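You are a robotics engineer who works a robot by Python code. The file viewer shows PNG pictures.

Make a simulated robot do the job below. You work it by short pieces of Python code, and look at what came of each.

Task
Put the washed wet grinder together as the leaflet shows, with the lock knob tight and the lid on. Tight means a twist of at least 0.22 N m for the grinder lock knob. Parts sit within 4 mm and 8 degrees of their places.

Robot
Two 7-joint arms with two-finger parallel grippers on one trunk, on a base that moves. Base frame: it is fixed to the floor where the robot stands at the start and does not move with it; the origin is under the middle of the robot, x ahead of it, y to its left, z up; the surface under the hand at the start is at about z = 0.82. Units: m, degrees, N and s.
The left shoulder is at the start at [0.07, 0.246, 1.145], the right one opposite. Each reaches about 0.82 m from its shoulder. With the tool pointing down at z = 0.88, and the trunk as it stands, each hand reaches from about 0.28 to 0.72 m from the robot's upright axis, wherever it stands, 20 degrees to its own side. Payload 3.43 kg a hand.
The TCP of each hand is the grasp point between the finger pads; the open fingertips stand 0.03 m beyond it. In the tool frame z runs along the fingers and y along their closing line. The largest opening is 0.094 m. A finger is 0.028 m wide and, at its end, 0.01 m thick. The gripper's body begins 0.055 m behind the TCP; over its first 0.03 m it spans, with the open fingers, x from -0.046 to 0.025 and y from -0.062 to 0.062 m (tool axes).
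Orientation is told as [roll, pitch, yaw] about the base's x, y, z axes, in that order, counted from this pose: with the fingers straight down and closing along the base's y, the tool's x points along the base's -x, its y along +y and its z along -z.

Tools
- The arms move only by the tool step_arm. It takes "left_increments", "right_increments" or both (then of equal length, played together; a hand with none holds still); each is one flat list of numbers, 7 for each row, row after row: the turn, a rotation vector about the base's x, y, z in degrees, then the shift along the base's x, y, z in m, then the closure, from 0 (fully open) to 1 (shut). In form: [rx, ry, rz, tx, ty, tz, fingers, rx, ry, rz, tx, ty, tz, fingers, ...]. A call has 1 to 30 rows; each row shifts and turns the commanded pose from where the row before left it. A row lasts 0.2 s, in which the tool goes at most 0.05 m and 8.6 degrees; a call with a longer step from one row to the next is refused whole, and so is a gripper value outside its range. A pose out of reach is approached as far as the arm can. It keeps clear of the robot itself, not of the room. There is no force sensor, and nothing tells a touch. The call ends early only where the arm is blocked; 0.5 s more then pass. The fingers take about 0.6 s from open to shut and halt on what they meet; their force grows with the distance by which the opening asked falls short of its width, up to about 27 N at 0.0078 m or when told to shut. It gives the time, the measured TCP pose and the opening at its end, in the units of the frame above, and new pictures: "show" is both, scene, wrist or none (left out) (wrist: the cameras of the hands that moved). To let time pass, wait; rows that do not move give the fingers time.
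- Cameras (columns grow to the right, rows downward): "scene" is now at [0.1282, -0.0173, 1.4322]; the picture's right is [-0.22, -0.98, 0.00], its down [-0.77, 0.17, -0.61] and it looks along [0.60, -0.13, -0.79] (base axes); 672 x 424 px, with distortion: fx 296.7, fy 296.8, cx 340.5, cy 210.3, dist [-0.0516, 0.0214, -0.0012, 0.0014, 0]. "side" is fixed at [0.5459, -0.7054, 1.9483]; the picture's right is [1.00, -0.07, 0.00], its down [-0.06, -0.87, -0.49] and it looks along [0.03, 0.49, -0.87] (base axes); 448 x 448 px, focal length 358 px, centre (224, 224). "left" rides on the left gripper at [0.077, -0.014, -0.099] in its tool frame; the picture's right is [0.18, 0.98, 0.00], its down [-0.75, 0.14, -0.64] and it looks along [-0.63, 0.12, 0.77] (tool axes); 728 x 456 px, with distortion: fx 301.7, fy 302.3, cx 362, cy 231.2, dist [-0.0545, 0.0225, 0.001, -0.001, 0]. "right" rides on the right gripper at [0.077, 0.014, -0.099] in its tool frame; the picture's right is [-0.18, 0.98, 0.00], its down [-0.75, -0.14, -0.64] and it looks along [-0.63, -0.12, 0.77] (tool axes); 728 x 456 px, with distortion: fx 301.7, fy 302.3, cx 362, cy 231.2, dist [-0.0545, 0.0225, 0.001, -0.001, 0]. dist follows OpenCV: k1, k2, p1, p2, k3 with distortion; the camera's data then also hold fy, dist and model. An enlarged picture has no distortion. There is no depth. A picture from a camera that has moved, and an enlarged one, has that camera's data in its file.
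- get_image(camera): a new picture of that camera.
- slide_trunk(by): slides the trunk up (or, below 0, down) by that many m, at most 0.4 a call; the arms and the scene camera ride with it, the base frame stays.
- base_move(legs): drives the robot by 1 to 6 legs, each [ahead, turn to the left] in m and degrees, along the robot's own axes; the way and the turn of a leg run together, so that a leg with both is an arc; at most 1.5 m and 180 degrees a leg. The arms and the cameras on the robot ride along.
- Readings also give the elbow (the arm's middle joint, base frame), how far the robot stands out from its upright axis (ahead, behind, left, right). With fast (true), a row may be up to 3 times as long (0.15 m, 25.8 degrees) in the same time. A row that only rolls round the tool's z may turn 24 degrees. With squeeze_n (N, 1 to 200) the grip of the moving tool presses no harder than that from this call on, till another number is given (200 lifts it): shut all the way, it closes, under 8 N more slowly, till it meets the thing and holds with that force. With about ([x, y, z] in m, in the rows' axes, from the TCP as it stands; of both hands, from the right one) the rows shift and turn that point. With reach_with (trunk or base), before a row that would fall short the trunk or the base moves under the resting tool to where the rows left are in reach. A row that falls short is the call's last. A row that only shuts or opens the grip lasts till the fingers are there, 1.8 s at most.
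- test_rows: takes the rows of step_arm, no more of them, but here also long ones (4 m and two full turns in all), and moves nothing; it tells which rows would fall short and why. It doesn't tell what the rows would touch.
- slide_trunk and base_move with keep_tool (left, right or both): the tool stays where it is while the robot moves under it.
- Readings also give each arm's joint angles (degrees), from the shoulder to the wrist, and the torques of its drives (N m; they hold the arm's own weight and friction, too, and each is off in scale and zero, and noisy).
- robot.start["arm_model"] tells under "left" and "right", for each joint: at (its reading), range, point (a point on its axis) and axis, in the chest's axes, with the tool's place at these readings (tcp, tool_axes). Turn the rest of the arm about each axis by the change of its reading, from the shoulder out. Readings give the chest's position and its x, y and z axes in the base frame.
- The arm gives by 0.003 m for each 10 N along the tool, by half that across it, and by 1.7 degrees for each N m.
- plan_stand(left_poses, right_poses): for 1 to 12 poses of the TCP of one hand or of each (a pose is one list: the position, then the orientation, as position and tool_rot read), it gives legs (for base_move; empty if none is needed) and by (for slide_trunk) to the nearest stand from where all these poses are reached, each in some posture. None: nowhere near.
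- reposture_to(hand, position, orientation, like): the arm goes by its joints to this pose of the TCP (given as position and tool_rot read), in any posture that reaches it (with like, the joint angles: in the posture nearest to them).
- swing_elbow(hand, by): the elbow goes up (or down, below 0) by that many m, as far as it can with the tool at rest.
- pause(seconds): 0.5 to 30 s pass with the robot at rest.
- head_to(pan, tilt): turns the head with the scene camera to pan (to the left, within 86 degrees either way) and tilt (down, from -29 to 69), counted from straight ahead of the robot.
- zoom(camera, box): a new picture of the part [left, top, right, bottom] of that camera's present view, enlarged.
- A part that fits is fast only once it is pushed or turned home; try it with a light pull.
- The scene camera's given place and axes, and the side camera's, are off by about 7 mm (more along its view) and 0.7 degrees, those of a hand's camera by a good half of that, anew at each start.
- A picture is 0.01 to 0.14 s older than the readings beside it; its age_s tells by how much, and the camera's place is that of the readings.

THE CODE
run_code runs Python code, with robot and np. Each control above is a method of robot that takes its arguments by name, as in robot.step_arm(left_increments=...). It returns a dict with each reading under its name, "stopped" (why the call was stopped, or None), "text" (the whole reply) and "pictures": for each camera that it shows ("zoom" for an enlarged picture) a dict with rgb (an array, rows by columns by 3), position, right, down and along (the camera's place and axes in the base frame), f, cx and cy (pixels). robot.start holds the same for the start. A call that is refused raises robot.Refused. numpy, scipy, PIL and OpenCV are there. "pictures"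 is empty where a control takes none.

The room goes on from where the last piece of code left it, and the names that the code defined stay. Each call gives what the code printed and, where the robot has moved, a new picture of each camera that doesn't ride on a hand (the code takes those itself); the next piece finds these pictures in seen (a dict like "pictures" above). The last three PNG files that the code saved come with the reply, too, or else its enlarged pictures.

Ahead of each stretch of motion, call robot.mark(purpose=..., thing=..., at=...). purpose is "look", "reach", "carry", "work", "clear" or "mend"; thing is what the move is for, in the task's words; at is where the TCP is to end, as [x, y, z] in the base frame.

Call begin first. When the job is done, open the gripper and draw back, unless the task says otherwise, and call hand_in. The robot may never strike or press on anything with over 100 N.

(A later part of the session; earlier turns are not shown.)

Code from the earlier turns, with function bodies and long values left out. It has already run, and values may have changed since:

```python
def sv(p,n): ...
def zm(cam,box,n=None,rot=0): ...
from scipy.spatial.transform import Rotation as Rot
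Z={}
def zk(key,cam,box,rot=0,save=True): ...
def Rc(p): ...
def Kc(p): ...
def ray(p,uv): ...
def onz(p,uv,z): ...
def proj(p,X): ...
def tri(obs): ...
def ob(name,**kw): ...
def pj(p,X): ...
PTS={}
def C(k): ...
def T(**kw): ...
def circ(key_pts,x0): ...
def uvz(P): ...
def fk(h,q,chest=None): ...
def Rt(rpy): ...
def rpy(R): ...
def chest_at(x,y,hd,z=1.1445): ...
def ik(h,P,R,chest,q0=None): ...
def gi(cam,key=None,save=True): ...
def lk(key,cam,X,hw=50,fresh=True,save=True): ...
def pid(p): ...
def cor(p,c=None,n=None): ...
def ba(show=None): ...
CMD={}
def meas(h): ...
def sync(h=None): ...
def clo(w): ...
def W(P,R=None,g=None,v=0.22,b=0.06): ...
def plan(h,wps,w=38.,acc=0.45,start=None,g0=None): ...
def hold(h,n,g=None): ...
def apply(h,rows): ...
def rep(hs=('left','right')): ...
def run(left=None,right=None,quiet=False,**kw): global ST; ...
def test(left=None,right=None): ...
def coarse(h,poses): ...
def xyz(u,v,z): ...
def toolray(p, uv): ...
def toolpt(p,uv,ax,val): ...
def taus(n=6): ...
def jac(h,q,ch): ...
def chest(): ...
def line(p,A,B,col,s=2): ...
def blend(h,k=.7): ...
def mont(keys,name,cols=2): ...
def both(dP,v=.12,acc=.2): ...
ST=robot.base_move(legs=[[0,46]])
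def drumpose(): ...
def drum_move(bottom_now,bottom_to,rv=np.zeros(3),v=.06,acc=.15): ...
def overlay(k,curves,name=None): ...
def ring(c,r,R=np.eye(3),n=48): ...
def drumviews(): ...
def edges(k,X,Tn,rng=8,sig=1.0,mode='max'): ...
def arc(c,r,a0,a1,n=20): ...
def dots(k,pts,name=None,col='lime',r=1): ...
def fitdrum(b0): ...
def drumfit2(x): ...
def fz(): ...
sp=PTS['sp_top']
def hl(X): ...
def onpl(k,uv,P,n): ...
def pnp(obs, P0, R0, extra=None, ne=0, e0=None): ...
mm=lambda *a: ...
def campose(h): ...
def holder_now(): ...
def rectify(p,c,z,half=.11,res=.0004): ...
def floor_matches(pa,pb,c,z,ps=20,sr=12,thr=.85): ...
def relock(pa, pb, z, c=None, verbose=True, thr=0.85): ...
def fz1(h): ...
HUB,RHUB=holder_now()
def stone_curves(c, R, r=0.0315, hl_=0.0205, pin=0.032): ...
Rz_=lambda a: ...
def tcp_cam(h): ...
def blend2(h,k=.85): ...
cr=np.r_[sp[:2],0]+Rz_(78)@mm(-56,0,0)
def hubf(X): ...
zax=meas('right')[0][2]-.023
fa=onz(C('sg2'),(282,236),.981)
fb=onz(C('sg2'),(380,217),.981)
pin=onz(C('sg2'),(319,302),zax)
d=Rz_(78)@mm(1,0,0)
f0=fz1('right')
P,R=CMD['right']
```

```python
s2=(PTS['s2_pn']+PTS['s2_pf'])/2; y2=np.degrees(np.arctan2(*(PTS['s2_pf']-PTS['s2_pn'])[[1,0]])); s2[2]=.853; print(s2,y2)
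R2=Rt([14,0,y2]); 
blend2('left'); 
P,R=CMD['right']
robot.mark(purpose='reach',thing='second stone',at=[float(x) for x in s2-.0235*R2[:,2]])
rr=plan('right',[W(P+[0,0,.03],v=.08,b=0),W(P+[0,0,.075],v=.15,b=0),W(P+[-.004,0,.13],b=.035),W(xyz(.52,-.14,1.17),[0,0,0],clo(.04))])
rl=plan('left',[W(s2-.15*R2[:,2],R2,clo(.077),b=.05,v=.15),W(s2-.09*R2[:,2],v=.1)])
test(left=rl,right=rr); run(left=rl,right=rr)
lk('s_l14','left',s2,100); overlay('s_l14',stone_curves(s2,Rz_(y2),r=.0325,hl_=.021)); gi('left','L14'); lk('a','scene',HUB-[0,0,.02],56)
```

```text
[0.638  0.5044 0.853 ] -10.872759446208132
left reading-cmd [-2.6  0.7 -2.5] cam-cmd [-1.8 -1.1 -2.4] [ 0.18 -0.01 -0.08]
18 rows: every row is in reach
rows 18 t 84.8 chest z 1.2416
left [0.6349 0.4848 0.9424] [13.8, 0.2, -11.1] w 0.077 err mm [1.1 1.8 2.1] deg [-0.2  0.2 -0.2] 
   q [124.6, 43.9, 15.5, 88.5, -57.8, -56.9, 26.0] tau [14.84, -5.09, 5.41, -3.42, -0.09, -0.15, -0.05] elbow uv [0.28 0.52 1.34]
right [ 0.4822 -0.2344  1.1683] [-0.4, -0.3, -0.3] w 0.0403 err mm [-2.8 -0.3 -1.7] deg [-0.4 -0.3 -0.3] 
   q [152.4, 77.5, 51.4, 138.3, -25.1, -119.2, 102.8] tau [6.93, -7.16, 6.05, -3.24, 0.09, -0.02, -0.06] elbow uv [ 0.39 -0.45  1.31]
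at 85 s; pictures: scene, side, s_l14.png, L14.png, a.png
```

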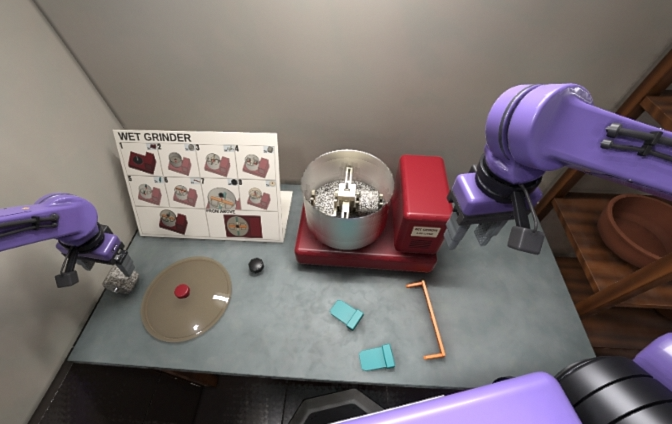

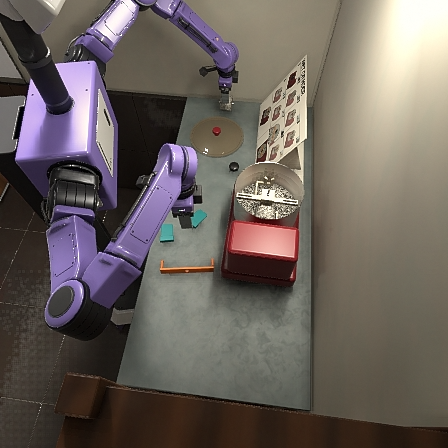

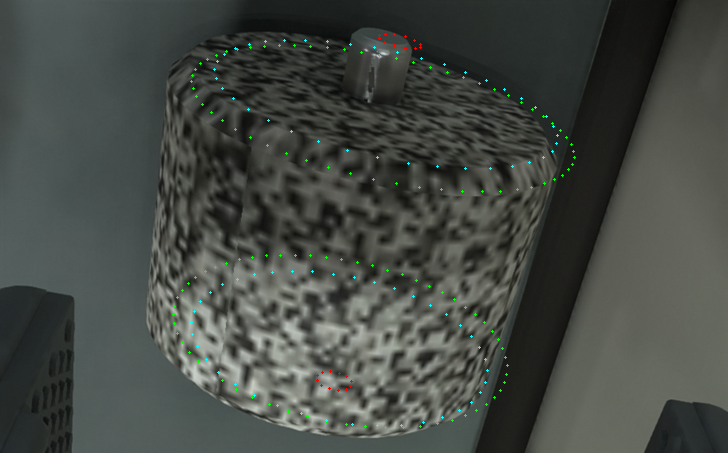

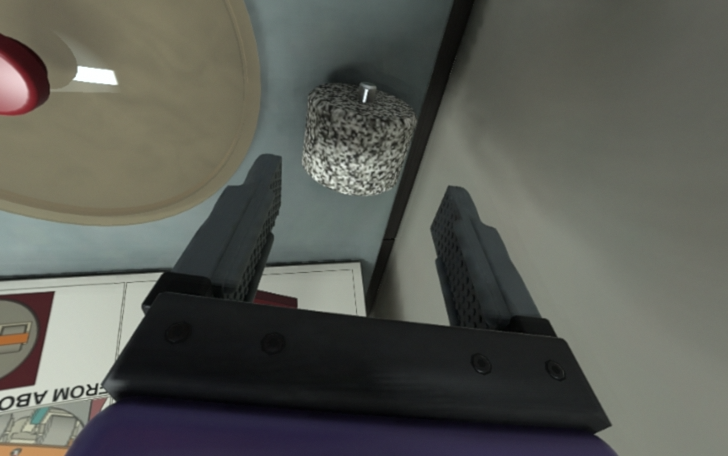

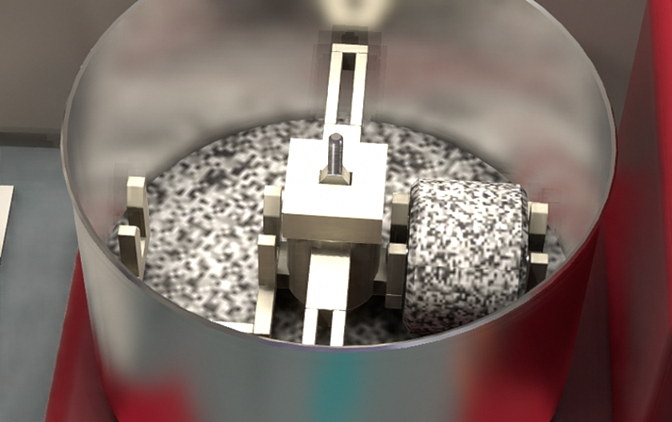

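```python
pn=onz(C('s_l14'),(379,37),.853); s2n=pn+Rz_(y2)[:,0]*.0322; print(s2n,s2n-s2)
ob('s2_pn',s_l14=(379,37))
sync('left')
run(left=plan('left',[W(s2n-.065*R2[:,2],R2,b=.015,v=.1),W(s2n-.0235*R2[:,2],v=.07)]))
zk('sh0','left',[230,60,500,280],save=False)
run(left=hold('left',1,1.)); zk('sh1','left',[230,60,500,280],save=False)
cl=np.r_[sp[:2],0]+Rz_(78)@mm(56,0,0)
robot.mark(purpose='carry',thing='second stone',at=[float(cl[0]),float(cl[1]),.983])
mont(['sh0','sh1'],'m.png')
```

```text
[0.6373 0.5008 0.853 ] [-0.0007 -0.0035  0.    ]
rows 6 t 86.4 chest z 1.2413
left [0.6369 0.4956 0.8758] [14.2, -0.1, -10.5] w 0.077 err mm [ 0.7  0.3 -0. ] deg [ 0.2 -0.1  0.4] 
   q [112.4, 42.1, 17.8, 81.4, -61.2, -49.2, 25.0] tau [14.99, -4.02, 4.95, -3.16, -0.14, 0.01, -0.04] elbow uv [0.3  0.52 1.3 ]
rows 1 t 87.3 chest z 1.2413
left [0.6369 0.4957 0.876 ] [14.3, -0.2, -10.7] w 0.066 err mm [0.7 0.4 0.2] deg [ 0.3 -0.3  0.2] 
   q [112.4, 42.0, 17.8, 81.3, -61.2, -49.2, 25.0] tau [14.97, -3.67, 4.85, -3.35, -0.03, -0.05, 0.02] elbow uv [0.3  0.51 1.3 ]
at 87 s; pictures: scene, side, m.png
```

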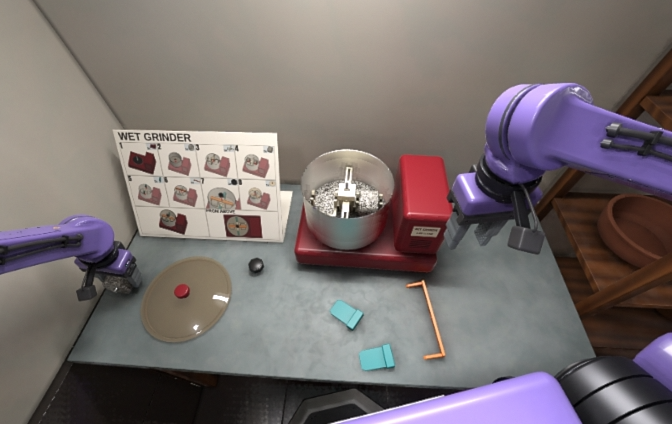

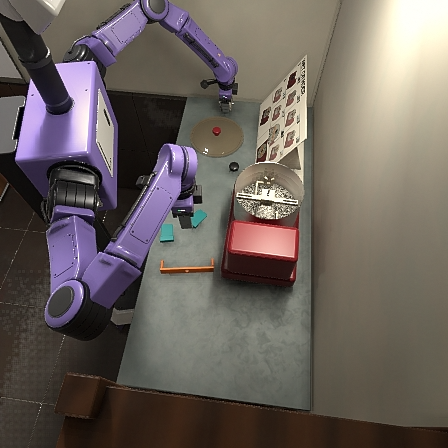

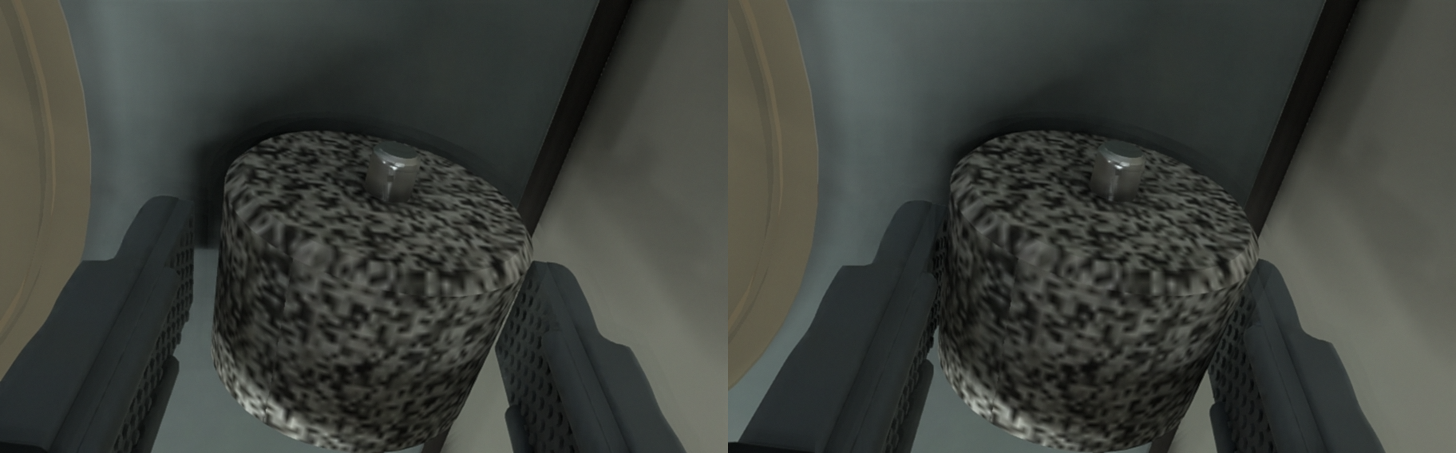

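```python
cz=1.2415
def ikm(h,P,R,ch,q0=None):
    R=Rt(R) if np.shape(R)==(3,) else R
    q,e,pts=ik(h,np.array(P,float),R,ch,q0 if q0 is not None else ST[h+'_joint angles']); return f"{np.round(q).astype(int).tolist()} e={e:.1f} elbow {np.round(uvz(pts[3]),2)} wrist {np.round(uvz(pts[5]),2)}"
def RzL(yaw,lean): return Rt([0,lean,yaw])
for hd in (0,-2,-5):
    ch=chest_at(.1385,0,hd,cz); print('heading',hd)
    for nm,h,P,R in [('cradle','left',[cl[0],cl[1],.983],[0,0,-102]),('cradle hi','left',[cl[0],cl[1],1.12],[0,0,-102]),('lid','left',[sp[0],sp[1],1.11],[0,0,-12]),
      ('wA','left',[.387,-.12,.853],[0,0,-89]),('wA2','left',[.387,-.12,.853],[0,0,91]),('wB','left',[.48,-.065,.853],[0,0,-133]),('wB2','left',[.48,-.065,.853],[0,0,47]),('bar','left',[.42,-.25,.86],[0,0,0]),('bar2','left',[.5,-.252,.86],[0,0,0]),
      ('far','right',[.8,-.0995,1.0],[0,0,-12]),('farhi','right',[.8,-.0995,1.13],[0,0,-12]),('far lean','right',[.8,-.0995,1.13],[0,-10,-12])]:
        print('  ',nm,ikm(h,P,R,ch))
```

```text
heading 0
   cradle [96, -9, 57, 42, -34, -87, -33] e=0.0 elbow [0.45 0.27 1.26] wrist [0.73 0.11 1.17]
   cradle hi [109, -8, 61, 42, -22, -103, -27] e=0.0 elbow [0.44 0.27 1.32] wrist [0.73 0.11 1.31]
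   lid [107, -21, 53, 28, -12, -104, 62] e=0.0 elbow [0.43 0.21 1.3 ] wrist [0.73 0.05 1.3 ]
   wA [98, -21, 52, 99, -72, -57, 42] e=0.0 elbow [0.44 0.21 1.26] wrist [ 0.4  -0.05  1.04]
   wA2 [111, -21, 42, 100, -34, -30, 170] e=65.6 elbow [0.43 0.21 1.31] wrist [0.46 0.01 1.04]
   wB [98, -7, 50, 97, -71, -57, -18] e=0.0 elbow [0.45 0.28 1.26] wrist [0.48 0.03 1.04]
   wB2 [112, -21, 38, 97, -53, -37, 149] e=0.0 elbow [0.43 0.21 1.32] wrist [0.48 0.03 1.04]
   bar [48, -21, 90, 70, -100, -104, 123] e=21.8 elbow [0.37 0.19 1.07] wrist [ 0.45 -0.14  1.05]
   bar2 [56, -21, 90, 60, -95, -95, 111] e=30.6 elbow [0.4  0.19 1.1 ] wrist [ 0.52 -0.12  1.05]
   far [95, 3, 59, 36, -34, -92, 68] e=0.0 elbow [ 0.53 -0.14  1.25] wrist [0.8  0.05 1.19]
   farhi [106, 2, 63, 34, -24, -109, 74] e=0.0 elbow [ 0.53 -0.14  1.31] wrist [0.8  0.05 1.32]
   far lean [111, 10, 62, 53, -39, -93, 78] e=0.0 elbow [ 0.53 -0.18  1.33] wrist [0.77 0.05 1.32]
heading -2
   cradle [98, -5, 56, 48, -35, -85, -31] e=0.0 elbow [0.46 0.28 1.27] wrist [0.73 0.11 1.17]
   cradle hi [111, -3, 61, 48, -23, -101, -26] e=0.0 elbow [0.45 0.28 1.33] wrist [0.73 0.11 1.31]
   lid [111, -16, 51, 37, -12, -100, 63] e=0.0 elbow [0.44 0.22 1.32] wrist [0.73 0.05 1.3 ]
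   wA [101, -21, 51, 100, -71, -54, 43] e=0.0 elbow [0.44 0.2  1.27] wrist [ 0.4  -0.05  1.04]
   wA2 [112, -21, 41, 101, -32, -28, 170] e=63.8 elbow [0.44 0.2  1.32] wrist [0.46 0.01 1.04]
   wB [98, -5, 50, 99, -72, -56, -16] e=0.0 elbow [0.46 0.28 1.26] wrist [0.48 0.03 1.04]
   wB2 [114, -21, 37, 99, -52, -34, 149] e=0.0 elbow [0.43 0.2  1.33] wrist [0.48 0.03 1.04]
   bar [49, -21, 90, 69, -98, -105, 125] e=15.0 elbow [0.38 0.18 1.07] wrist [ 0.45 -0.15  1.05]
   bar2 [57, -21, 90, 59, -94, -96, 112] e=22.8 elbow [0.4  0.18 1.1 ] wrist [ 0.53 -0.13  1.05]
   far [93, -4, 58, 27, -32, -94, 65] e=0.0 elbow [ 0.52 -0.12  1.24] wrist [0.8  0.05 1.19]
   farhi [103, -5, 62, 23, -22, -112, 72] e=0.0 elbow [ 0.51 -0.11  1.29] wrist [0.8  0.05 1.32]
   far lean [110, 6, 62, 48, -37, -94, 76] e=0.0 elbow [ 0.52 -0.17  1.33] wrist [0.77 0.05 1.32]
heading -5
   cradle [100, 1, 55, 55, -36, -82, -29] e=0.0 elbow [0.47 0.29 1.28] wrist [0.73 0.11 1.17]
   cradle hi [113, 3, 59, 55, -24, -98, -24] e=0.0 elbow [0.45 0.29 1.34] wrist [0.73 0.11 1.31]
   lid [114, -10, 49, 46, -12, -95, 63] e=0.0 elbow [0.45 0.23 1.34] wrist [0.73 0.05 1.3 ]
   wA [102, -19, 50, 102, -72, -52, 45] e=0.0 elbow [0.46 0.19 1.28] wrist [ 0.4  -0.05  1.04]
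   wA2 [114, -21, 39, 103, -30, -26, 170] e=61.1 elbow [0.44 0.18 1.33] wrist [0.46 0.   1.04]
   wB [99, -2, 48, 102, -73, -55, -14] e=0.0 elbow [0.47 0.27 1.27] wrist [0.48 0.03 1.04]
   wB2 [116, -21, 34, 102, -51, -30, 149] e=0.0 elbow [0.44 0.18 1.34] wrist [0.48 0.03 1.04]
   bar [50, -21, 90, 67, -96, -107, 127] e=4.5 elbow [0.39 0.17 1.08] wrist [ 0.46 -0.16  1.05]
   bar2 [58, -21, 90, 56, -92, -97, 114] e=11.1 elbow [0.41 0.17 1.11] wrist [ 0.53 -0.14  1.05]
   far [87, -13, 75, 11, -46, -100, 62] e=5.2 elbow [ 0.49 -0.09  1.22] wrist [0.8  0.05 1.19]
   farhi [100, -13, 67, 11, -26, -114, 68] e=7.2 elbow [ 0.49 -0.09  1.28] wrist [0.8  0.05 1.32]
   far lean [108, -1, 62, 40, -35, -95, 72] e=0.0 elbow [ 0.5  -0.15  1.32] wrist [0.77 0.05 1.32]
at 87 s; pictures: none, as the robot has not moved
```

```python
P,R=CMD['left']
rl=plan('left',[W(P-.08*R2[:,2]+[0,0,.01],b=.05,v=.15),W(xyz(.56,.40,1.11),[0,0,-45])])
run(left=rl)
zk('sh2','left',[230,60,500,280])
if ST['left_width']>.06:
    ST=robot.base_move(legs=[[0,-6.4]]); print(ST['text']); sync()
```

```text
rows 11 t 90.0 chest z 1.2407
left [0.6242 0.2903 1.112 ] [-0.2, -0.1, -44.8] w 0.0655 err mm [-0.3  1.2  2. ] deg [-0.2  0.1  0.2] 
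   q [142.0, 39.9, 32.7, 102.3, -31.3, -80.9, 9.7] tau [15.12, -4.24, 8.49, -5.33, 0.17, -0.1, -0.05] elbow uv [0.26 0.49 1.41]
clock: 91.4
left_position: [0.653, 0.2317, 1.1116]
left_tool_rot: [-0.1, -0.1, -51.1]
left_width: 0.0655
left_joint angles: [142.0, 39.7, 32.8, 102.3, -31.3, -80.8, 9.7]
left_joint torques: [16.02, -4.39, 7.68, -5.0, 0.04, -0.08, 0.05]
left_elbow: [0.3854, 0.4117, 1.4097]
right_position: [0.4559, -0.2722, 1.1686]
right_tool_rot: [-0.1, -0.2, -6.5]
right_width: 0.0403
right_joint angles: [152.5, 77.4, 51.5, 138.0, -24.8, -119.2, 102.6]
right_joint torques: [6.49, -6.28, 6.31, -3.02, 0.04, -0.01, -0.04]
right_elbow: [0.2468, -0.5295, 1.3101]
trunk travel left (down, up): [-0.821, 0.019]
robot x, y, heading: [0.1409, 0.0001, -2.1]
stands out: [0.565, 0.272, 0.498, 0.596]
chest position: [0.1395, -0.0017, 1.2397]
chest axes: [[0.9993, -0.0369, -0.0006], [0.0369, 0.9993, 0.0012], [0.0005, -0.0012, 1.0]]
head pan, tilt: [-12.4, 52.3]
at 91 s; pictures: scene, side, sh2.png
```

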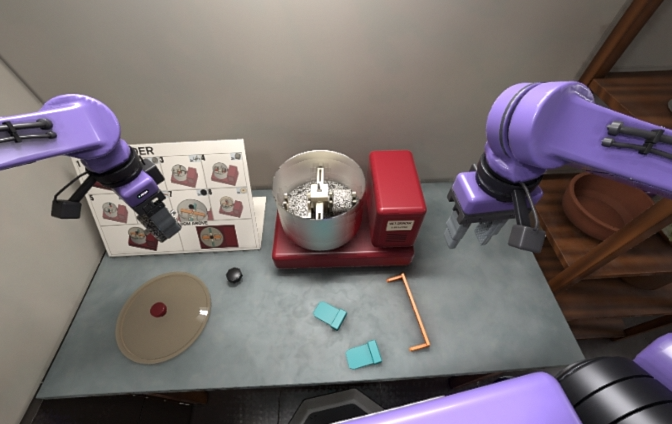

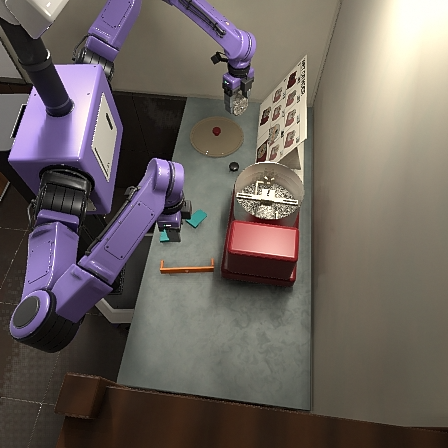

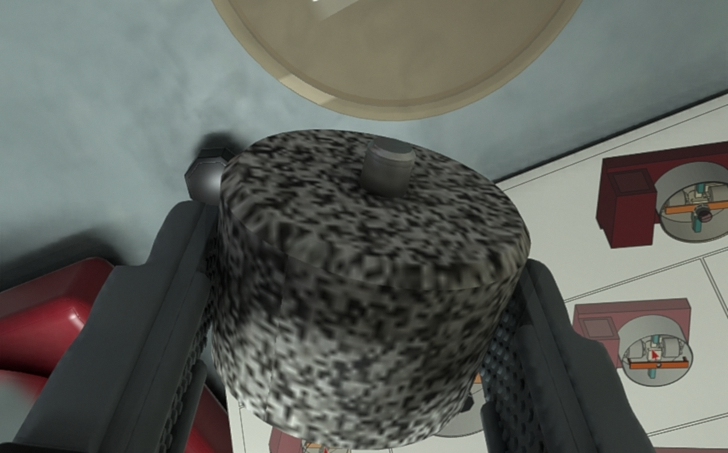

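```python
print([toolpt(Z['sh2'],(392,146),2,z) for z in (.023,.024)])
rl=plan('left',[W([cl[0]-.025,cl[1]+.07,1.125],[0,0,-92],b=.06),W([cl[0],cl[1],1.12],[0,0,-102],b=.02),W([cl[0],cl[1],1.07],v=.1)])
test(left=rl); run(left=rl)
gi('left','L15'); zk('sh3','left',[230,0,500,200]); lk('a','scene',cl+[0,0,1.0],56); lk('b','side',cl+[0,0,1.0],38)
```

```text
[array([ 0.0352, -0.0008,  0.023 ]), array([ 0.0348, -0.0006,  0.024 ])]
12 rows: every row is in reach
rows 12 t 94.3 chest z 1.2399
left [ 0.7413 -0.0291  1.0697] [-0.3, 0.1, -101.9] w 0.0655 err mm [ 0.5  0.5 -0.3] deg [0.2 0.3 0.1] 
   q [108.9, -3.5, 55.3, 50.7, -24.4, -92.1, -28.8] tau [20.83, 1.74, 5.71, -5.49, -0.01, 0.0, -0.02] elbow uv [0.45 0.28 1.32]
at 94 s; pictures: scene, side, sh3.png, a.png, b.png
```

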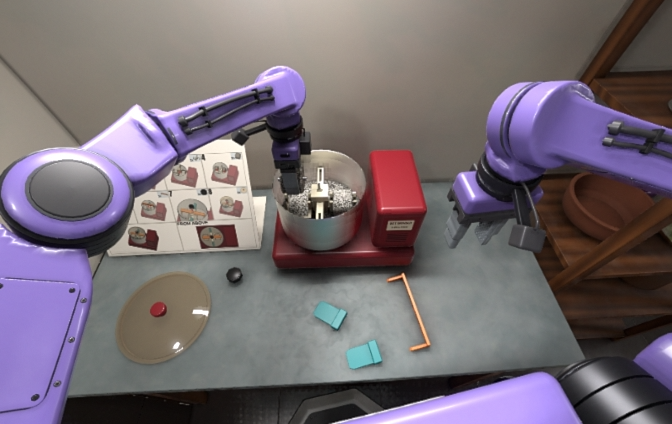

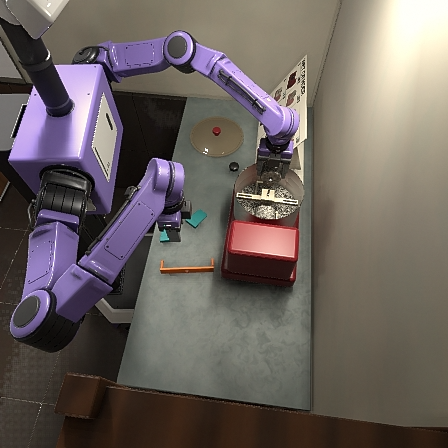

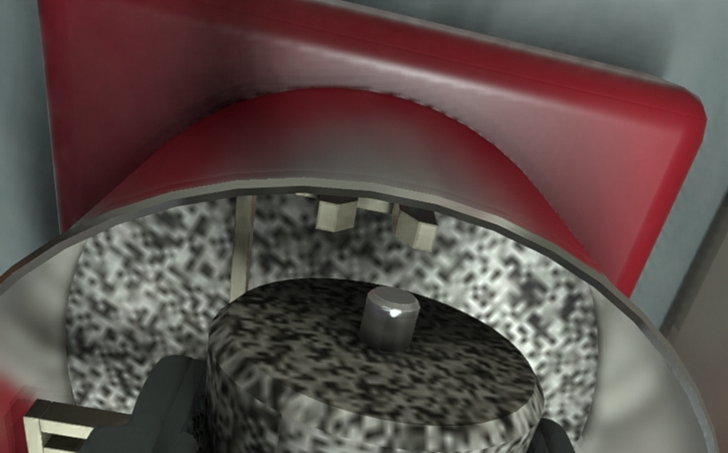

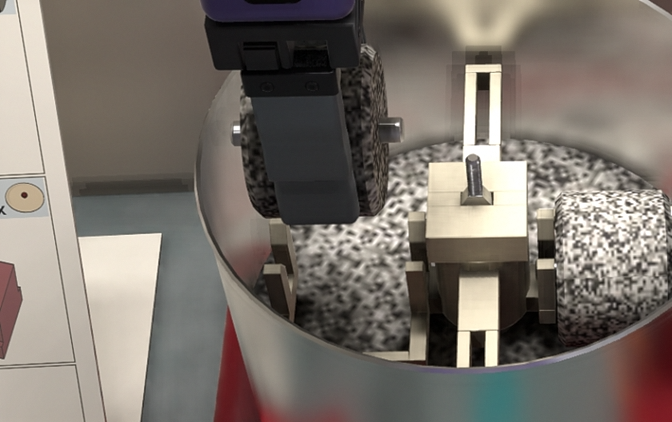

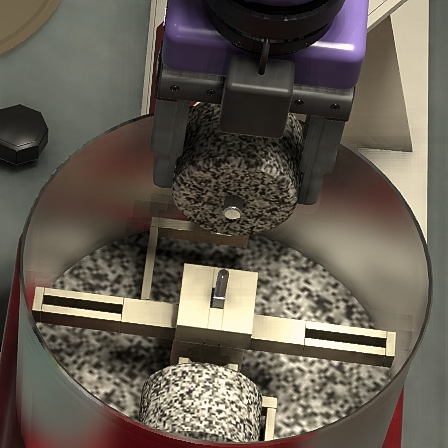

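```python
X,e=T(a=(401,129),b=(231,213)); print('inner pin',hubf(X),e)
X2,e=T(a=(233,133),sh3=(393,296)); print('outer pin',hubf(X2),e)
zax=X[2]
print('forks',hubf(onz(C('sh3'),(331,216),.981)),hubf(onz(C('sh3'),(412,232),.981)),'pin',hubf(onz(C('sh3'),(393,296),zax)))
print('stud',hubf(T(a=(473,158),b=(222,272))[0]),'tcp',hubf(meas('left')[0]))
```

```text
inner pin [26.8  0.1 41.7] [0.1 0.1]
outer pin [91.7 -0.3 40.7] [0.4 0.4]
forks [ 85.1  12.9 -25.2] [ 85.3  -9.1 -25.2] pin [92.4  0.1 41.7]
stud [ 0.1  0.7 25.1] tcp [56.6 -0.4 63.5]
at 94 s; pictures: none, as the robot has not moved
```

```python
P,R=CMD['left']; d=Rz_(78)@mm(-3.2,1.0,0); f0=fz1('left')
run(left=plan('left',[W(P+d+[0,0,-.018],v=.08,b=.008),W(P+d+[0,0,-.054],v=.08,b=0),W(P+d+[0,0,-.078],v=.04)],acc=.25)); print(f0,fz1('left'),hubf(meas('left')[0]))
lk('a','scene',cl+[0,0,.98],56); lk('b','side',cl+[0,0,.98],38)
```

```text
rows 8 t 96.6 chest z 1.2418
left [ 0.7377 -0.0306  0.9927] [-0.2, 0.0, -101.8] w 0.0655 err mm [-1.5  1.9  0.7] deg [0.  0.2 0.2] 
   q [100.8, -4.1, 53.9, 50.4, -32.3, -83.6, -30.7] tau [20.87, 1.53, 5.84, -4.26, 0.0, -0.33, 0.01] elbow uv [0.46 0.28 1.28]
36.1 36.5 [ 54.4   2.8 -13.5]
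at 97 s; pictures: scene, side, a.png, b.png
```

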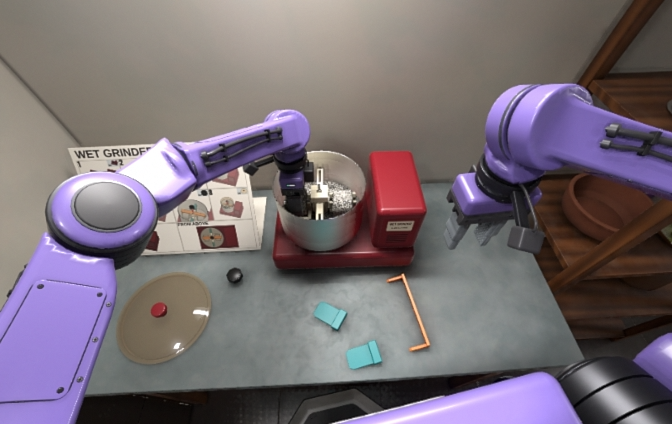

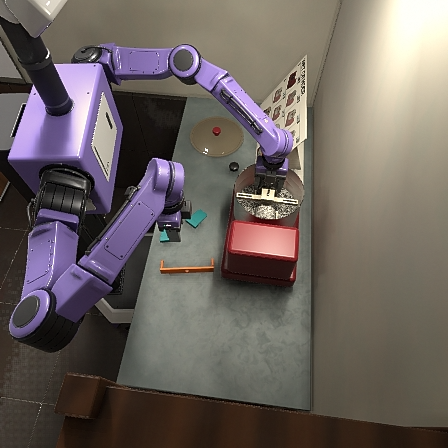

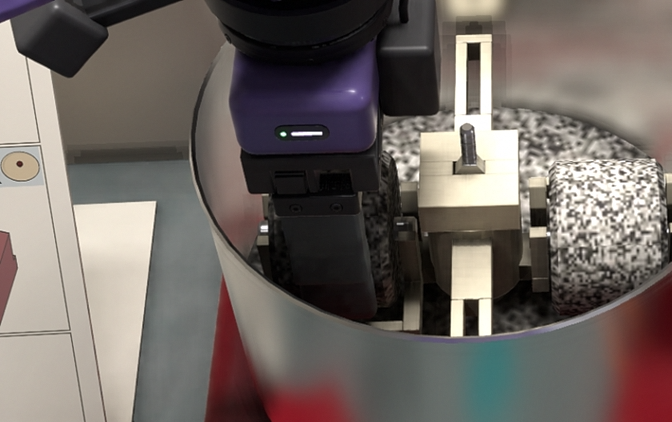

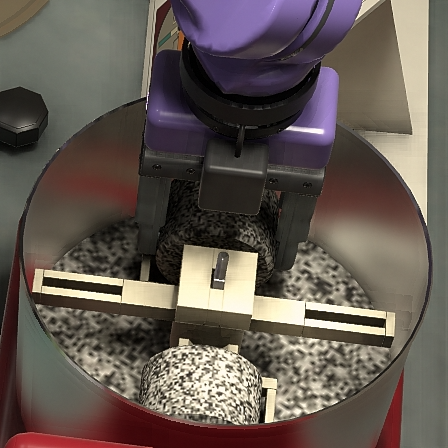

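```python
P,R=CMD['left']
run(left=plan('left',[W(P+[0,0,-.009],v=.025)],acc=.2)); print(fz1('left'),hubf(meas('left')[0]))
robot.mark(purpose='clear',thing='second stone',at=[float(x) for x in P+[0,0,.1]])
run(left=np.vstack([hold('left',1,clo(.068)),hold('left',1,clo(.076))]))
lk('wa_sc','scene',[.387,-.1,.83],45); lk('wb_sc','scene',[.5,-.048,.83],45); lk('wa_r','right',[.387,-.1,.83],70)
```

```text
rows 3 t 97.7 chest z 1.2418
left [ 0.7382 -0.0296  0.9846] [-0.3, 0.1, -101.8] w 0.0655 err mm [-1.   2.9  1.6] deg [0.2 0.3 0.2] 
   q [99.8, -4.6, 53.4, 49.4, -32.6, -83.0, -31.3] tau [20.92, 0.78, 6.35, -4.92, 0.04, 0.05, -0.01] elbow uv [0.46 0.27 1.27]
37.2 [ 55.4   2.6 -21.6]
rows 2 t 98.4 chest z 1.2423
left [ 0.7377 -0.0297  0.9847] [-0.2, 0.1, -101.8] w 0.076 err mm [-1.5  2.8  1.7] deg [0.1 0.2 0.2] 
   q [99.8, -4.6, 53.4, 49.5, -32.6, -82.9, -31.3] tau [20.0, 0.9, 5.3, -3.74, 0.17, -0.08, 0.05] elbow uv [0.46 0.27 1.27]
at 98 s; pictures: scene, side, wa_sc.png, wb_sc.png, wa_r.png
```

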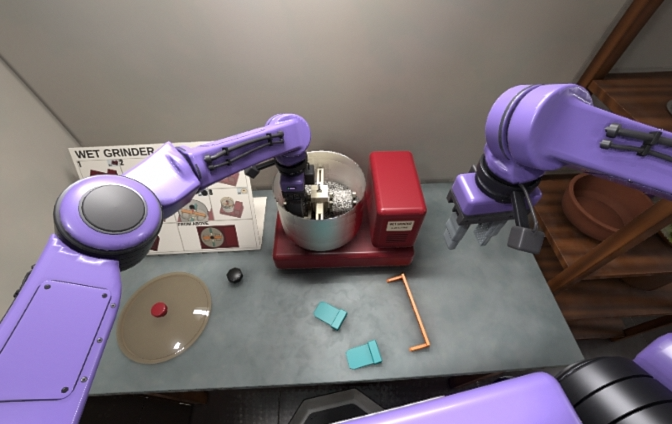

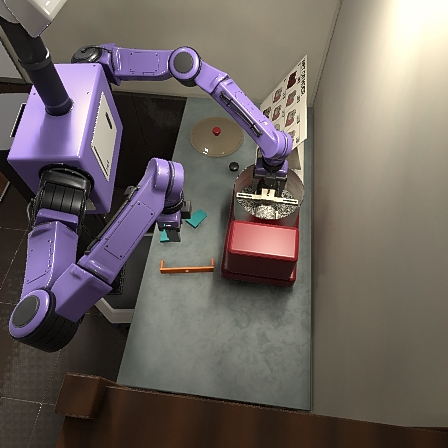

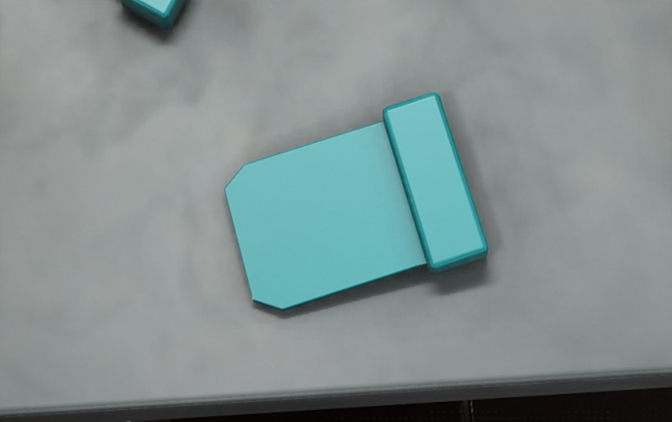

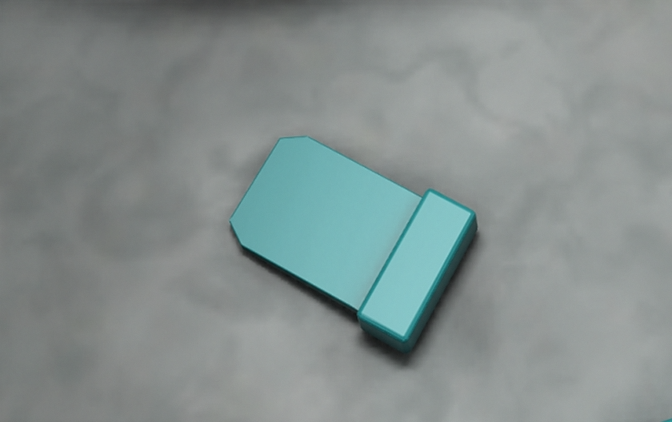

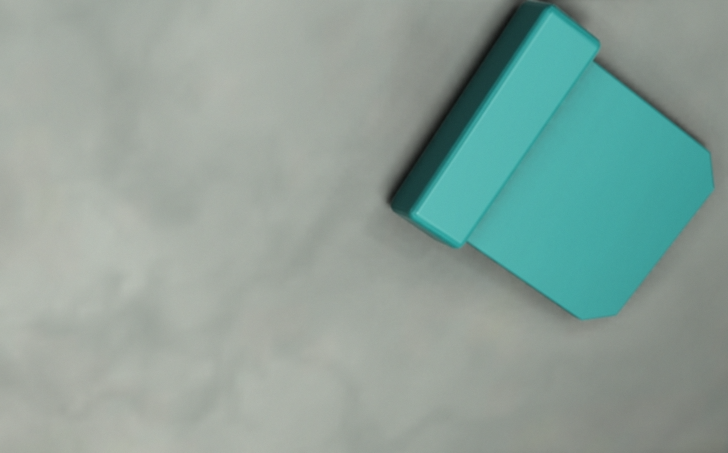

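```python
for n,a,b in [('wB_fs',(306,136),(580,319)),('wB_ft',(280,138),(615,315)),('wB_nt',(229,221),(714,189)),('wB_ns',(242,246),(710,153))]: ob(n,wb_sc=a,wa_r=b)
for n,a in [('wA_fs',(245,164)),('wA_ft',(224,189)),('wA_nt',(252,299)),('wA_ns',(282,307))]: ob(n,wa_sc=a)
ob('wB_hfb',wb_sc=(430,193),wa_r=(457,242),w_l=(245,240),w_sc=(307,85));ob('wB_hfe',wb_sc=(471,212),wa_r=(417,214),w_l=(179,175),w_sc=(338,97))
ob('wB_hne',wb_sc=(402,336),wa_r=(552,8),w_l=(291,33),w_sc=(284,175));ob('wB_hnb',wb_sc=(362,314),wa_r=(594,41),w_l=(356,102),w_sc=(252,160))
ob('wA_hfb',wa_sc=(388,110),w_r=(268,196),w_sd=(149,305));ob('wA_hfe',wa_sc=(435,97),w_r=(229,204),w_sd=(151,334))
ob('wA_hne',wa_sc=(483,249),w_r=(216,78),w_sd=(56,340));ob('wA_hnb',wa_sc=(434,263),w_r=(260,67),w_sd=(56,312))
ba(['w'])
WP={}
for w_ in 'AB':
    g=lambda s: PTS['w'+w_+'_'+s]
    hc=(g('hfb')+g('hfe')+g('hne')+g('hnb'))/4
    wv=(g('fs')-g('ns'))+(g('ft')-g('nt'))+(g('hfb')-g('hnb'))+(g('hfe')-g('hne')); wv[2]=0; wv/=np.linalg.norm(wv)
    l2=np.cross([0,0,1],wv); F=np.array([l2,-wv,[0,0,1]]).T
    print(w_,'head top centre',hc,'l dir',np.degrees(np.arctan2(l2[1],l2[0])), 'tipdir',np.degrees(np.arctan2(*((g('ft')+g('nt'))/2-hc)[[1,0]])))
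    for s in ['hfb','hfe','hne','hnb','fs','ft','nt','ns']: print('  ',s,np.round((g(s)-hc)@F*1000,1))
    WP[w_]=(hc,np.degrees(np.arctan2(*((g('ft')+g('nt'))/2-hc)[[1,0]])))
```

```text
scene [ -2.4518  -5.2369 -10.6774] [-0.4255 -0.2628 -0.7061]
side [ 0.3424  0.8367 -0.1865] [-0.1739  0.0662 -0.4518]
left [ 0.2434 -5.3896  1.1051] [-0.3278 -0.2855 -0.3311]
right [ 0.9462 -0.6549  0.764 ] [ 0.0653 -0.0548  0.5433]
armBL [ 0.6986 -0.6479  0.865 ] [('h_sd', [-1.0, 3.0]), ('h_sc', [-1.2, -2.3])]
fi1 [ 0.6938 -0.5624  0.8589] [('h_sd', [1.0, 5.4]), ('h_r10', [2.4, -0.4])]
fi2 [ 0.6978 -0.5364  0.8585] [('h_sd', [0.3, -2.0])]
hubTR [ 0.7443 -0.537   0.8848] [('h_sd', [2.5, 0.4])]
knob [0.6444 0.1643 0.8454] [('s_sc', [-0.5, 4.4])]
wA_fs [ 0.4068 -0.0758  0.8256] []
wA_ft [ 0.4013 -0.0677  0.8247] []
wA_hfb [ 0.4092 -0.1229  0.8337] []
wA_hfe [ 0.4096 -0.1383  0.8333] []
wA_hnb [ 0.3648 -0.1237  0.8319] []
wA_hne [ 0.365  -0.1394  0.8325] []
wA_ns [ 0.3653 -0.0764  0.8242] []
wA_nt [ 0.3698 -0.0684  0.8236] []
wB_fs [ 0.5291 -0.0454  0.8232] []
wB_ft [ 0.5307 -0.0362  0.8233] []
wB_hfb [ 0.4977 -0.0805  0.8312] []
wB_hfe [ 0.4871 -0.0916  0.8342] []
wB_hnb [ 0.4648 -0.0499  0.8322] [('wa_r', [0.4, 3.4])]
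wB_hne [ 0.4544 -0.0609  0.8345] [('w_sc', [-2.5, -0.2])]
wB_ns [ 0.4983 -0.0166  0.8241] [('wa_r', [0.1, -2.5])]
wB_nt [ 0.5075 -0.0142  0.8236] []
rms 0.855921530002995
A head top centre [ 0.3872 -0.1311  0.8328] l dir 91.17461466136473 tipdir 91.46431724200309
   hfb [  7.7 -22.2   0.9]
   hfe [ -7.7 -22.3   0.4]
   hne [-7.9 22.3 -0.4]
   hnb [ 7.8 22.2 -1. ]
   fs [ 54.9 -20.8  -7.3]
   ft [ 63.1 -15.4  -8.1]
   nt [63.  16.1 -9.3]
   ns [55.1 20.8 -8.7]
B head top centre [ 0.476  -0.0707  0.833 ] l dir 46.862554134854506 tipdir 46.56993722840263
   hfb [  7.7 -22.5  -1.8]
   hfe [ -7.7 -22.3   1.2]
   hne [-7.6 22.5  1.4]
   hnb [ 7.5 22.4 -0.8]
   fs [ 54.8 -21.5  -9.8]
   ft [ 62.6 -16.3  -9.7]
   nt [62.8 15.7 -9.5]
   ns [54.7 20.8 -9. ]
at 98 s; pictures: none, as the robot has not moved
```

```python
hc,ld=WP['B']; ld=46.7; lv=Rz_(ld)[:,0]; gp=np.r_[(hc+.002*lv)[:2],.853]; YB=[0,0,ld-180]
robot.mark(purpose='reach',thing='first wiper',at=[float(x) for x in gp])
blend2('left',.6); P,R=CMD['left']
rl=plan('left',[W(P+[0,0,.03],v=.08,b=0),W(P+[0,0,.075],v=.15,b=0),W(P+[-.004,0,.13],b=.035),W(gp+[.03,.02,.235],[0,0,-125],clo(.07),b=.08),W(gp+[0,0,.1],YB,b=.02),W(gp+[0,0,.055],YB,v=.15)])
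test(left=rl); run(left=rl)
lk('wb_l','left',hc+.025*lv,110); lk('a','scene',HUB-[0,0,.02],56); lk('b','side',HUB-[0,0,.02],38)
```

```text
left reading-cmd [-1.5  2.8  1.7] cam-cmd [1.4 2.2 0.3] [0.17 0.11 0.2 ]
16 rows: every row is in reach
rows 16 t 102.8 chest z 1.241
left [ 0.4769 -0.0713  0.9055] [-0.3, -0.1, -133.3] w 0.0704 err mm [-0.5 -2.  -2.5] deg [ 0.1  0.3 -0. ] 
   q [109.5, -5.9, 51.0, 104.2, -61.7, -54.8, -19.0] tau [12.15, 1.98, 6.63, -1.74, 0.17, -0.11, -0.06] elbow uv [0.45 0.27 1.32]
at 103 s; pictures: scene, side, wb_l.png, a.png, b.png
```

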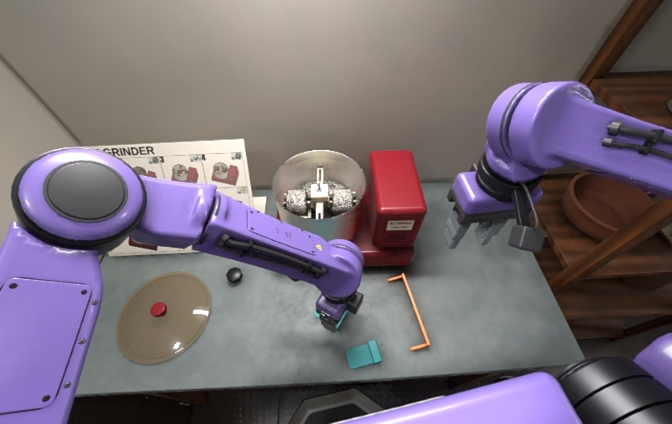

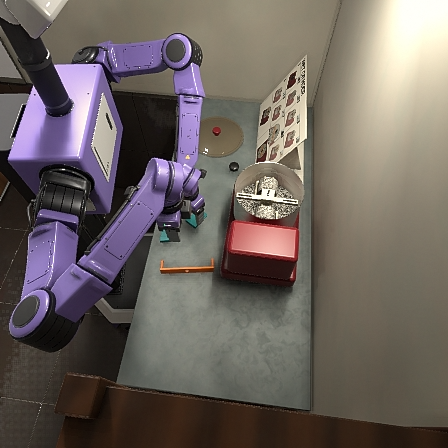

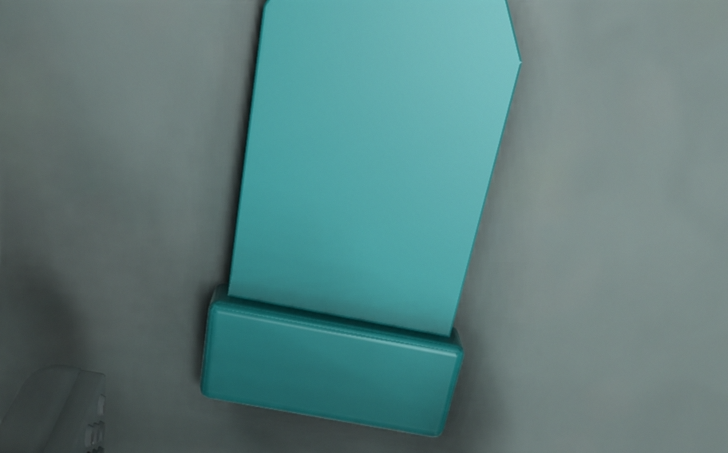

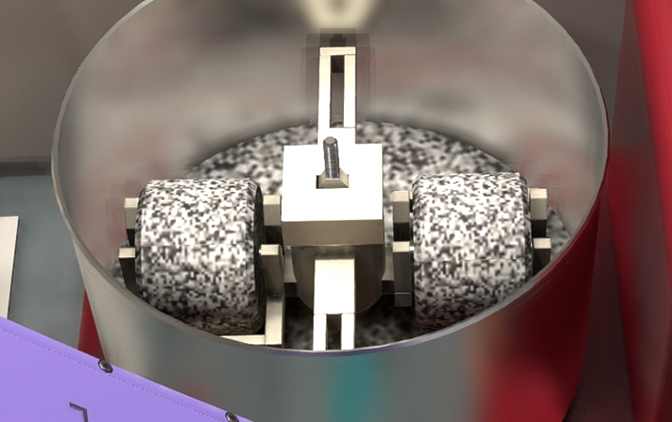

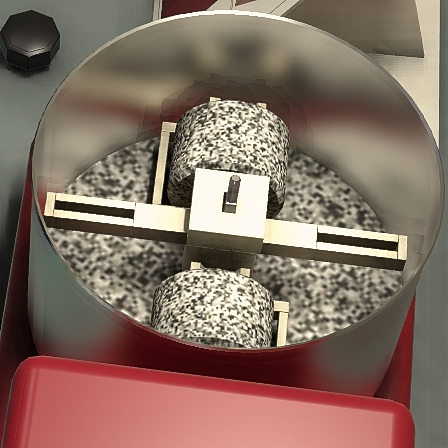

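```python
zk('wb_l2','left',[250,0,490,200],save=False)
print({s:np.round(pj(C('wb_l'),PTS['wB_'+s])[0]).tolist() for s in ['hfb','hfe','hne','hnb','fs','ns']})
obs=[('wb_l',(215,309),mm(7.7,22.3,7)),('wb_l',(456,353),mm(7.7,-22.3,7)),('wb_l',(436,429),mm(-7.7,-22.3,7)),('wb_l',(208,391),mm(-7.7,22.3,7)),('wb_l',(521,62),mm(55,-21,2)),('wb_l',(266,2),mm(55,21,2))]
Pw,Rw,_,r=pnp(obs,hc-[0,0,.007],Rz_(ld)@Rot.from_euler('y',4,degrees=True).as_matrix())
print(Pw,Rot.from_matrix(Rw).as_euler('xyz',degrees=True),r,hc); print(tcp_cam('left')[0],meas('left')[0],CMD['left'][0])
sv(Z['wb_l2'],'wb_l2.png')
```

```text
{'hfb': [462.0, 343.0], 'hfe': [441.0, 422.0], 'hne': [213.0, 383.0], 'hnb': [223.0, 303.0], 'fs': [528.0, 54.0], 'ns': [271.0, -2.0]}
[ 0.4745 -0.0705  0.8295] [ 2.5621  6.8542 46.1217] [ 1.8  0.3  0.6 -0.1 -0.3  0.1 -1.8 -0.4 -0.  -0.2 -0.3  0.2] [ 0.476  -0.0707  0.833 ]
[ 0.477  -0.0709  0.9066] [ 0.4769 -0.0713  0.9055] [ 0.4774 -0.0693  0.908 ]
at 103 s; pictures: wb_l2.png
```

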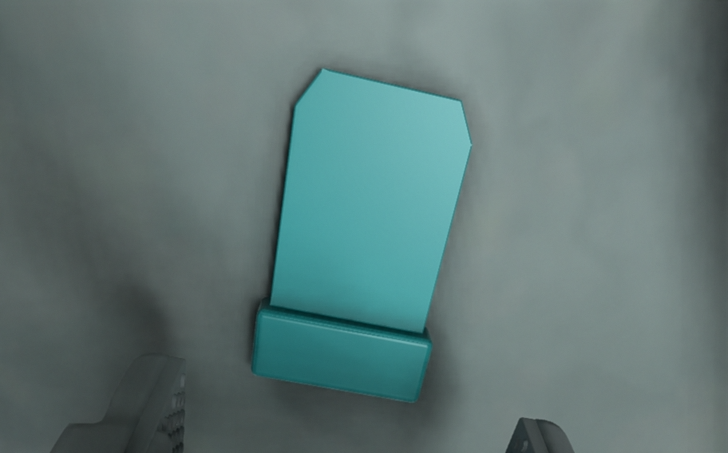

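```python
for n,a in [('wB_ns',(294,106)),('wB_nt',(323,69)),('wB_ft',(461,100)),('wB_fs',(471,145))]: ob(n,wb_l2=a)
hcl=np.mean([onz(C('wb_l'),uv,.8335) for uv in [(215,309),(456,353),(436,429),(208,391)]],0); print(hcl)
gp=np.r_[(hcl+.002*lv)[:2],.8525]
CMD['left']=(tcp_cam('left')[0],CMD['left'][1])
run(left=plan('left',[W(gp+[0,0,.025],YB,clo(.064),b=.01,v=.1),W(gp,v=.06)]))
run(left=hold('left',1,1.)); zk('wg0','left',[230,0,500,260]); print(fz1('left'))
```

```text
[ 0.4743 -0.0713  0.8335]
rows 5 t 104.3 chest z 1.2412
left [ 0.476  -0.0701  0.8525] [0.2, 0.0, -133.7] w 0.0644 err mm [ 0.3 -0.3  0. ] deg [-0.1 -0.1 -0.4] 
   q [102.1, -8.7, 46.6, 99.5, -69.4, -51.1, -17.7] tau [12.79, 1.91, 6.5, -0.47, 0.05, -0.04, -0.01] elbow uv [0.45 0.26 1.28]
rows 1 t 105.3 chest z 1.2412
left [ 0.4761 -0.0705  0.8523] [0.2, 0.0, -133.7] w 0.0468 err mm [ 0.4 -0.7 -0.2] deg [-0.1 -0.1 -0.4] 
   q [102.1, -8.7, 46.6, 99.3, -69.3, -51.2, -17.8] tau [13.24, 1.14, 6.1, -1.03, 0.06, -0.01, 0.03] elbow uv [0.46 0.26 1.28]
36.6
at 105 s; pictures: scene, side, wg0.png
```

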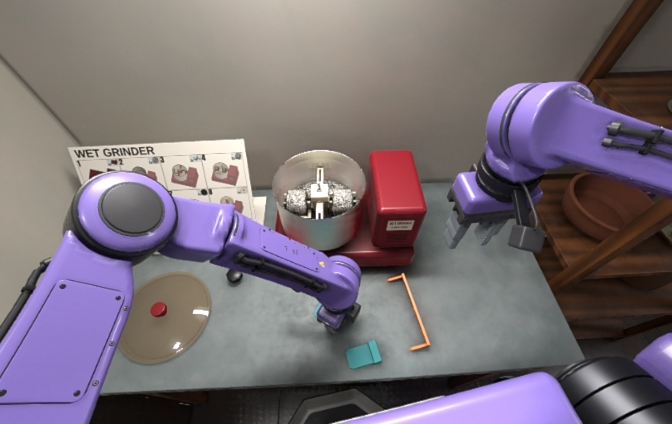

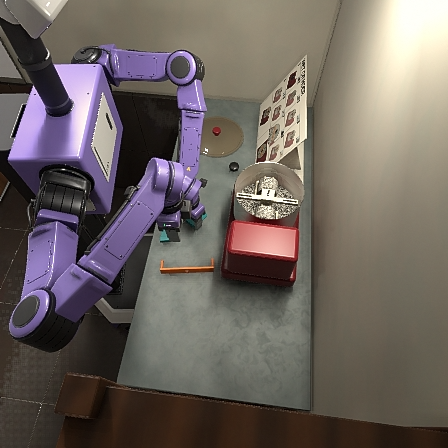

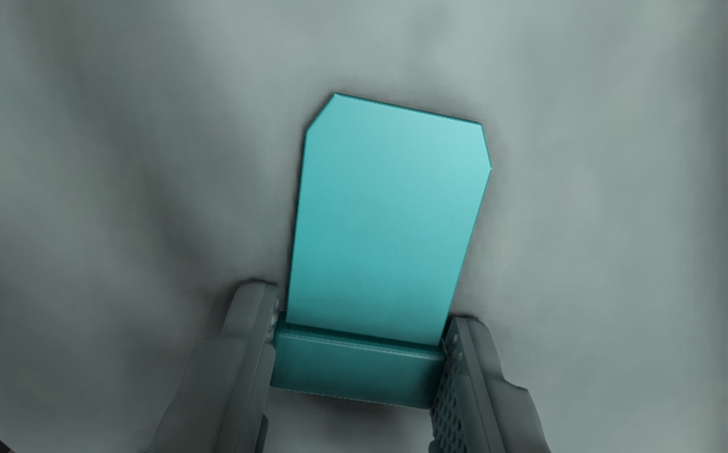

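```python
Pt,Rt_=tcp_cam('left'); Rw=Rz_(46.3)@Rot.from_euler('y',4.3,degrees=True).as_matrix(); Pw=np.r_[hcl[:2],.8265]-.0005*lv
WinL=(Rt_.T@(Pw-Pt),Rt_.T@Rw); print(WinL[0])
nv=Rz_(78)[:,0]; RWU=np.array([[0,0,-1],np.cross(nv,[0,0,-1]),nv]).T   # upright wiper: l down, n to the left
HO=xyz(.52,.02,1.07)
RL=RWU@WinL[1].T; PL=HO-RL@WinL[0]; print(PL,rpy(RL))
robot.mark(purpose='carry',thing='first wiper',at=[float(x) for x in PL])
P,R=CMD['left']; blend2('right')
rl=plan('left',[W(P+[0,0,.05],v=.15,b=.035),W(PL,RL)])
RRr=Rt([0,-10,-12]); grip=HO+[0,0,-.0055]   # where the right fingertips end
PRg=grip-.03*RRr[:,2]
rr=plan('right',[W(PRg-.075*RRr[:,2]-.03*nv,RRr,clo(.04),b=.03),W(PRg-.05*RRr[:,2],v=.12)])
rr=np.vstack([hold('right',max(0,len(rl)+2-len(rr))),rr]); print(len(rl),len(rr))
test(left=rl,right=rr)
ch=chest(); print(ikm('left',PL,RL,ch)); print(ikm('right',PRg,RRr,ch))
```

```text
[-0.0034  0.0001  0.0266]
[ 0.52   -0.0507  1.0686] [  -1.5554  -85.5691 -100.2897]
right reading-cmd [-0.5  0.4  1.2] cam-cmd [-0.6  1.2  1. ] [-0.06  0.03  0.  ]
17 19
19 rows: every row is in reach
[49, 47, 108, 114, -25, -42, -75] e=0.0 elbow [0.31 0.49 1.1 ] wrist [0.52 0.24 1.08]
[127, 30, 65, 127, -53, -83, 123] e=0.0 elbow [ 0.48 -0.3   1.39] wrist [0.48 0.02 1.28]
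at 105 s; pictures: scene, side
```

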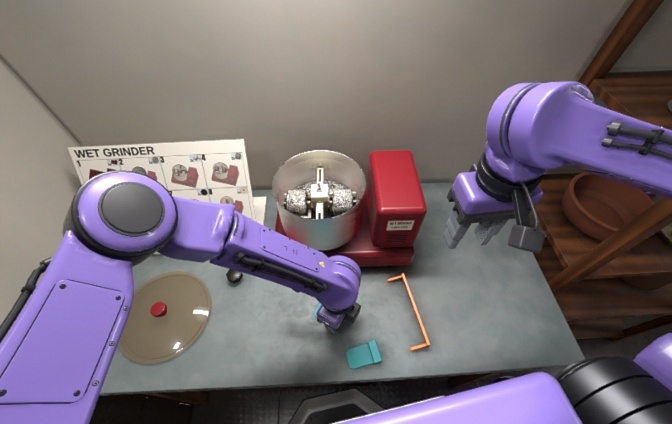

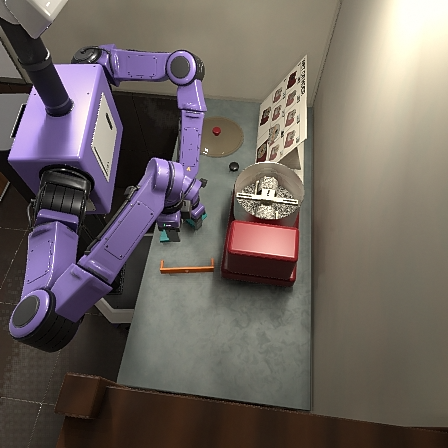

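```python
run(left=rl,right=rr)
zk('wg1','left',[230,0,500,260]); lk('wh_r','right',HO-[0,0,.02],110); lk('b','side',HO,45)
```

```text
rows 19 t 109.7 chest z 1.2409
left [ 0.5215 -0.0498  1.0685] [1.8, -85.4, -103.2] w 0.0468 err mm [ 1.5  0.9 -0.1] deg [ 0.1 -0.3  0.4] 
   q [59.2, 48.5, 96.9, 114.2, -13.5, -38.8, -85.2] tau [12.62, 0.48, 8.57, 4.16, 0.65, 0.12, 0.06] elbow uv [0.32 0.5  1.13]
right [ 0.4982 -0.0743  1.1432] [-0.1, -9.8, -12.2] w 0.0403 err mm [-2.9 -0.3 -0.1] deg [-0.1  0.2 -0.2] 
   q [138.7, 29.7, 64.5, 126.9, -40.5, -82.8, 118.1] tau [9.43, 1.57, 5.9, -4.46, -0.24, 0.02, -0.02] elbow uv [ 0.44 -0.3   1.43]
at 110 s; pictures: scene, side, wg1.png, wh_r.png, b.png
```

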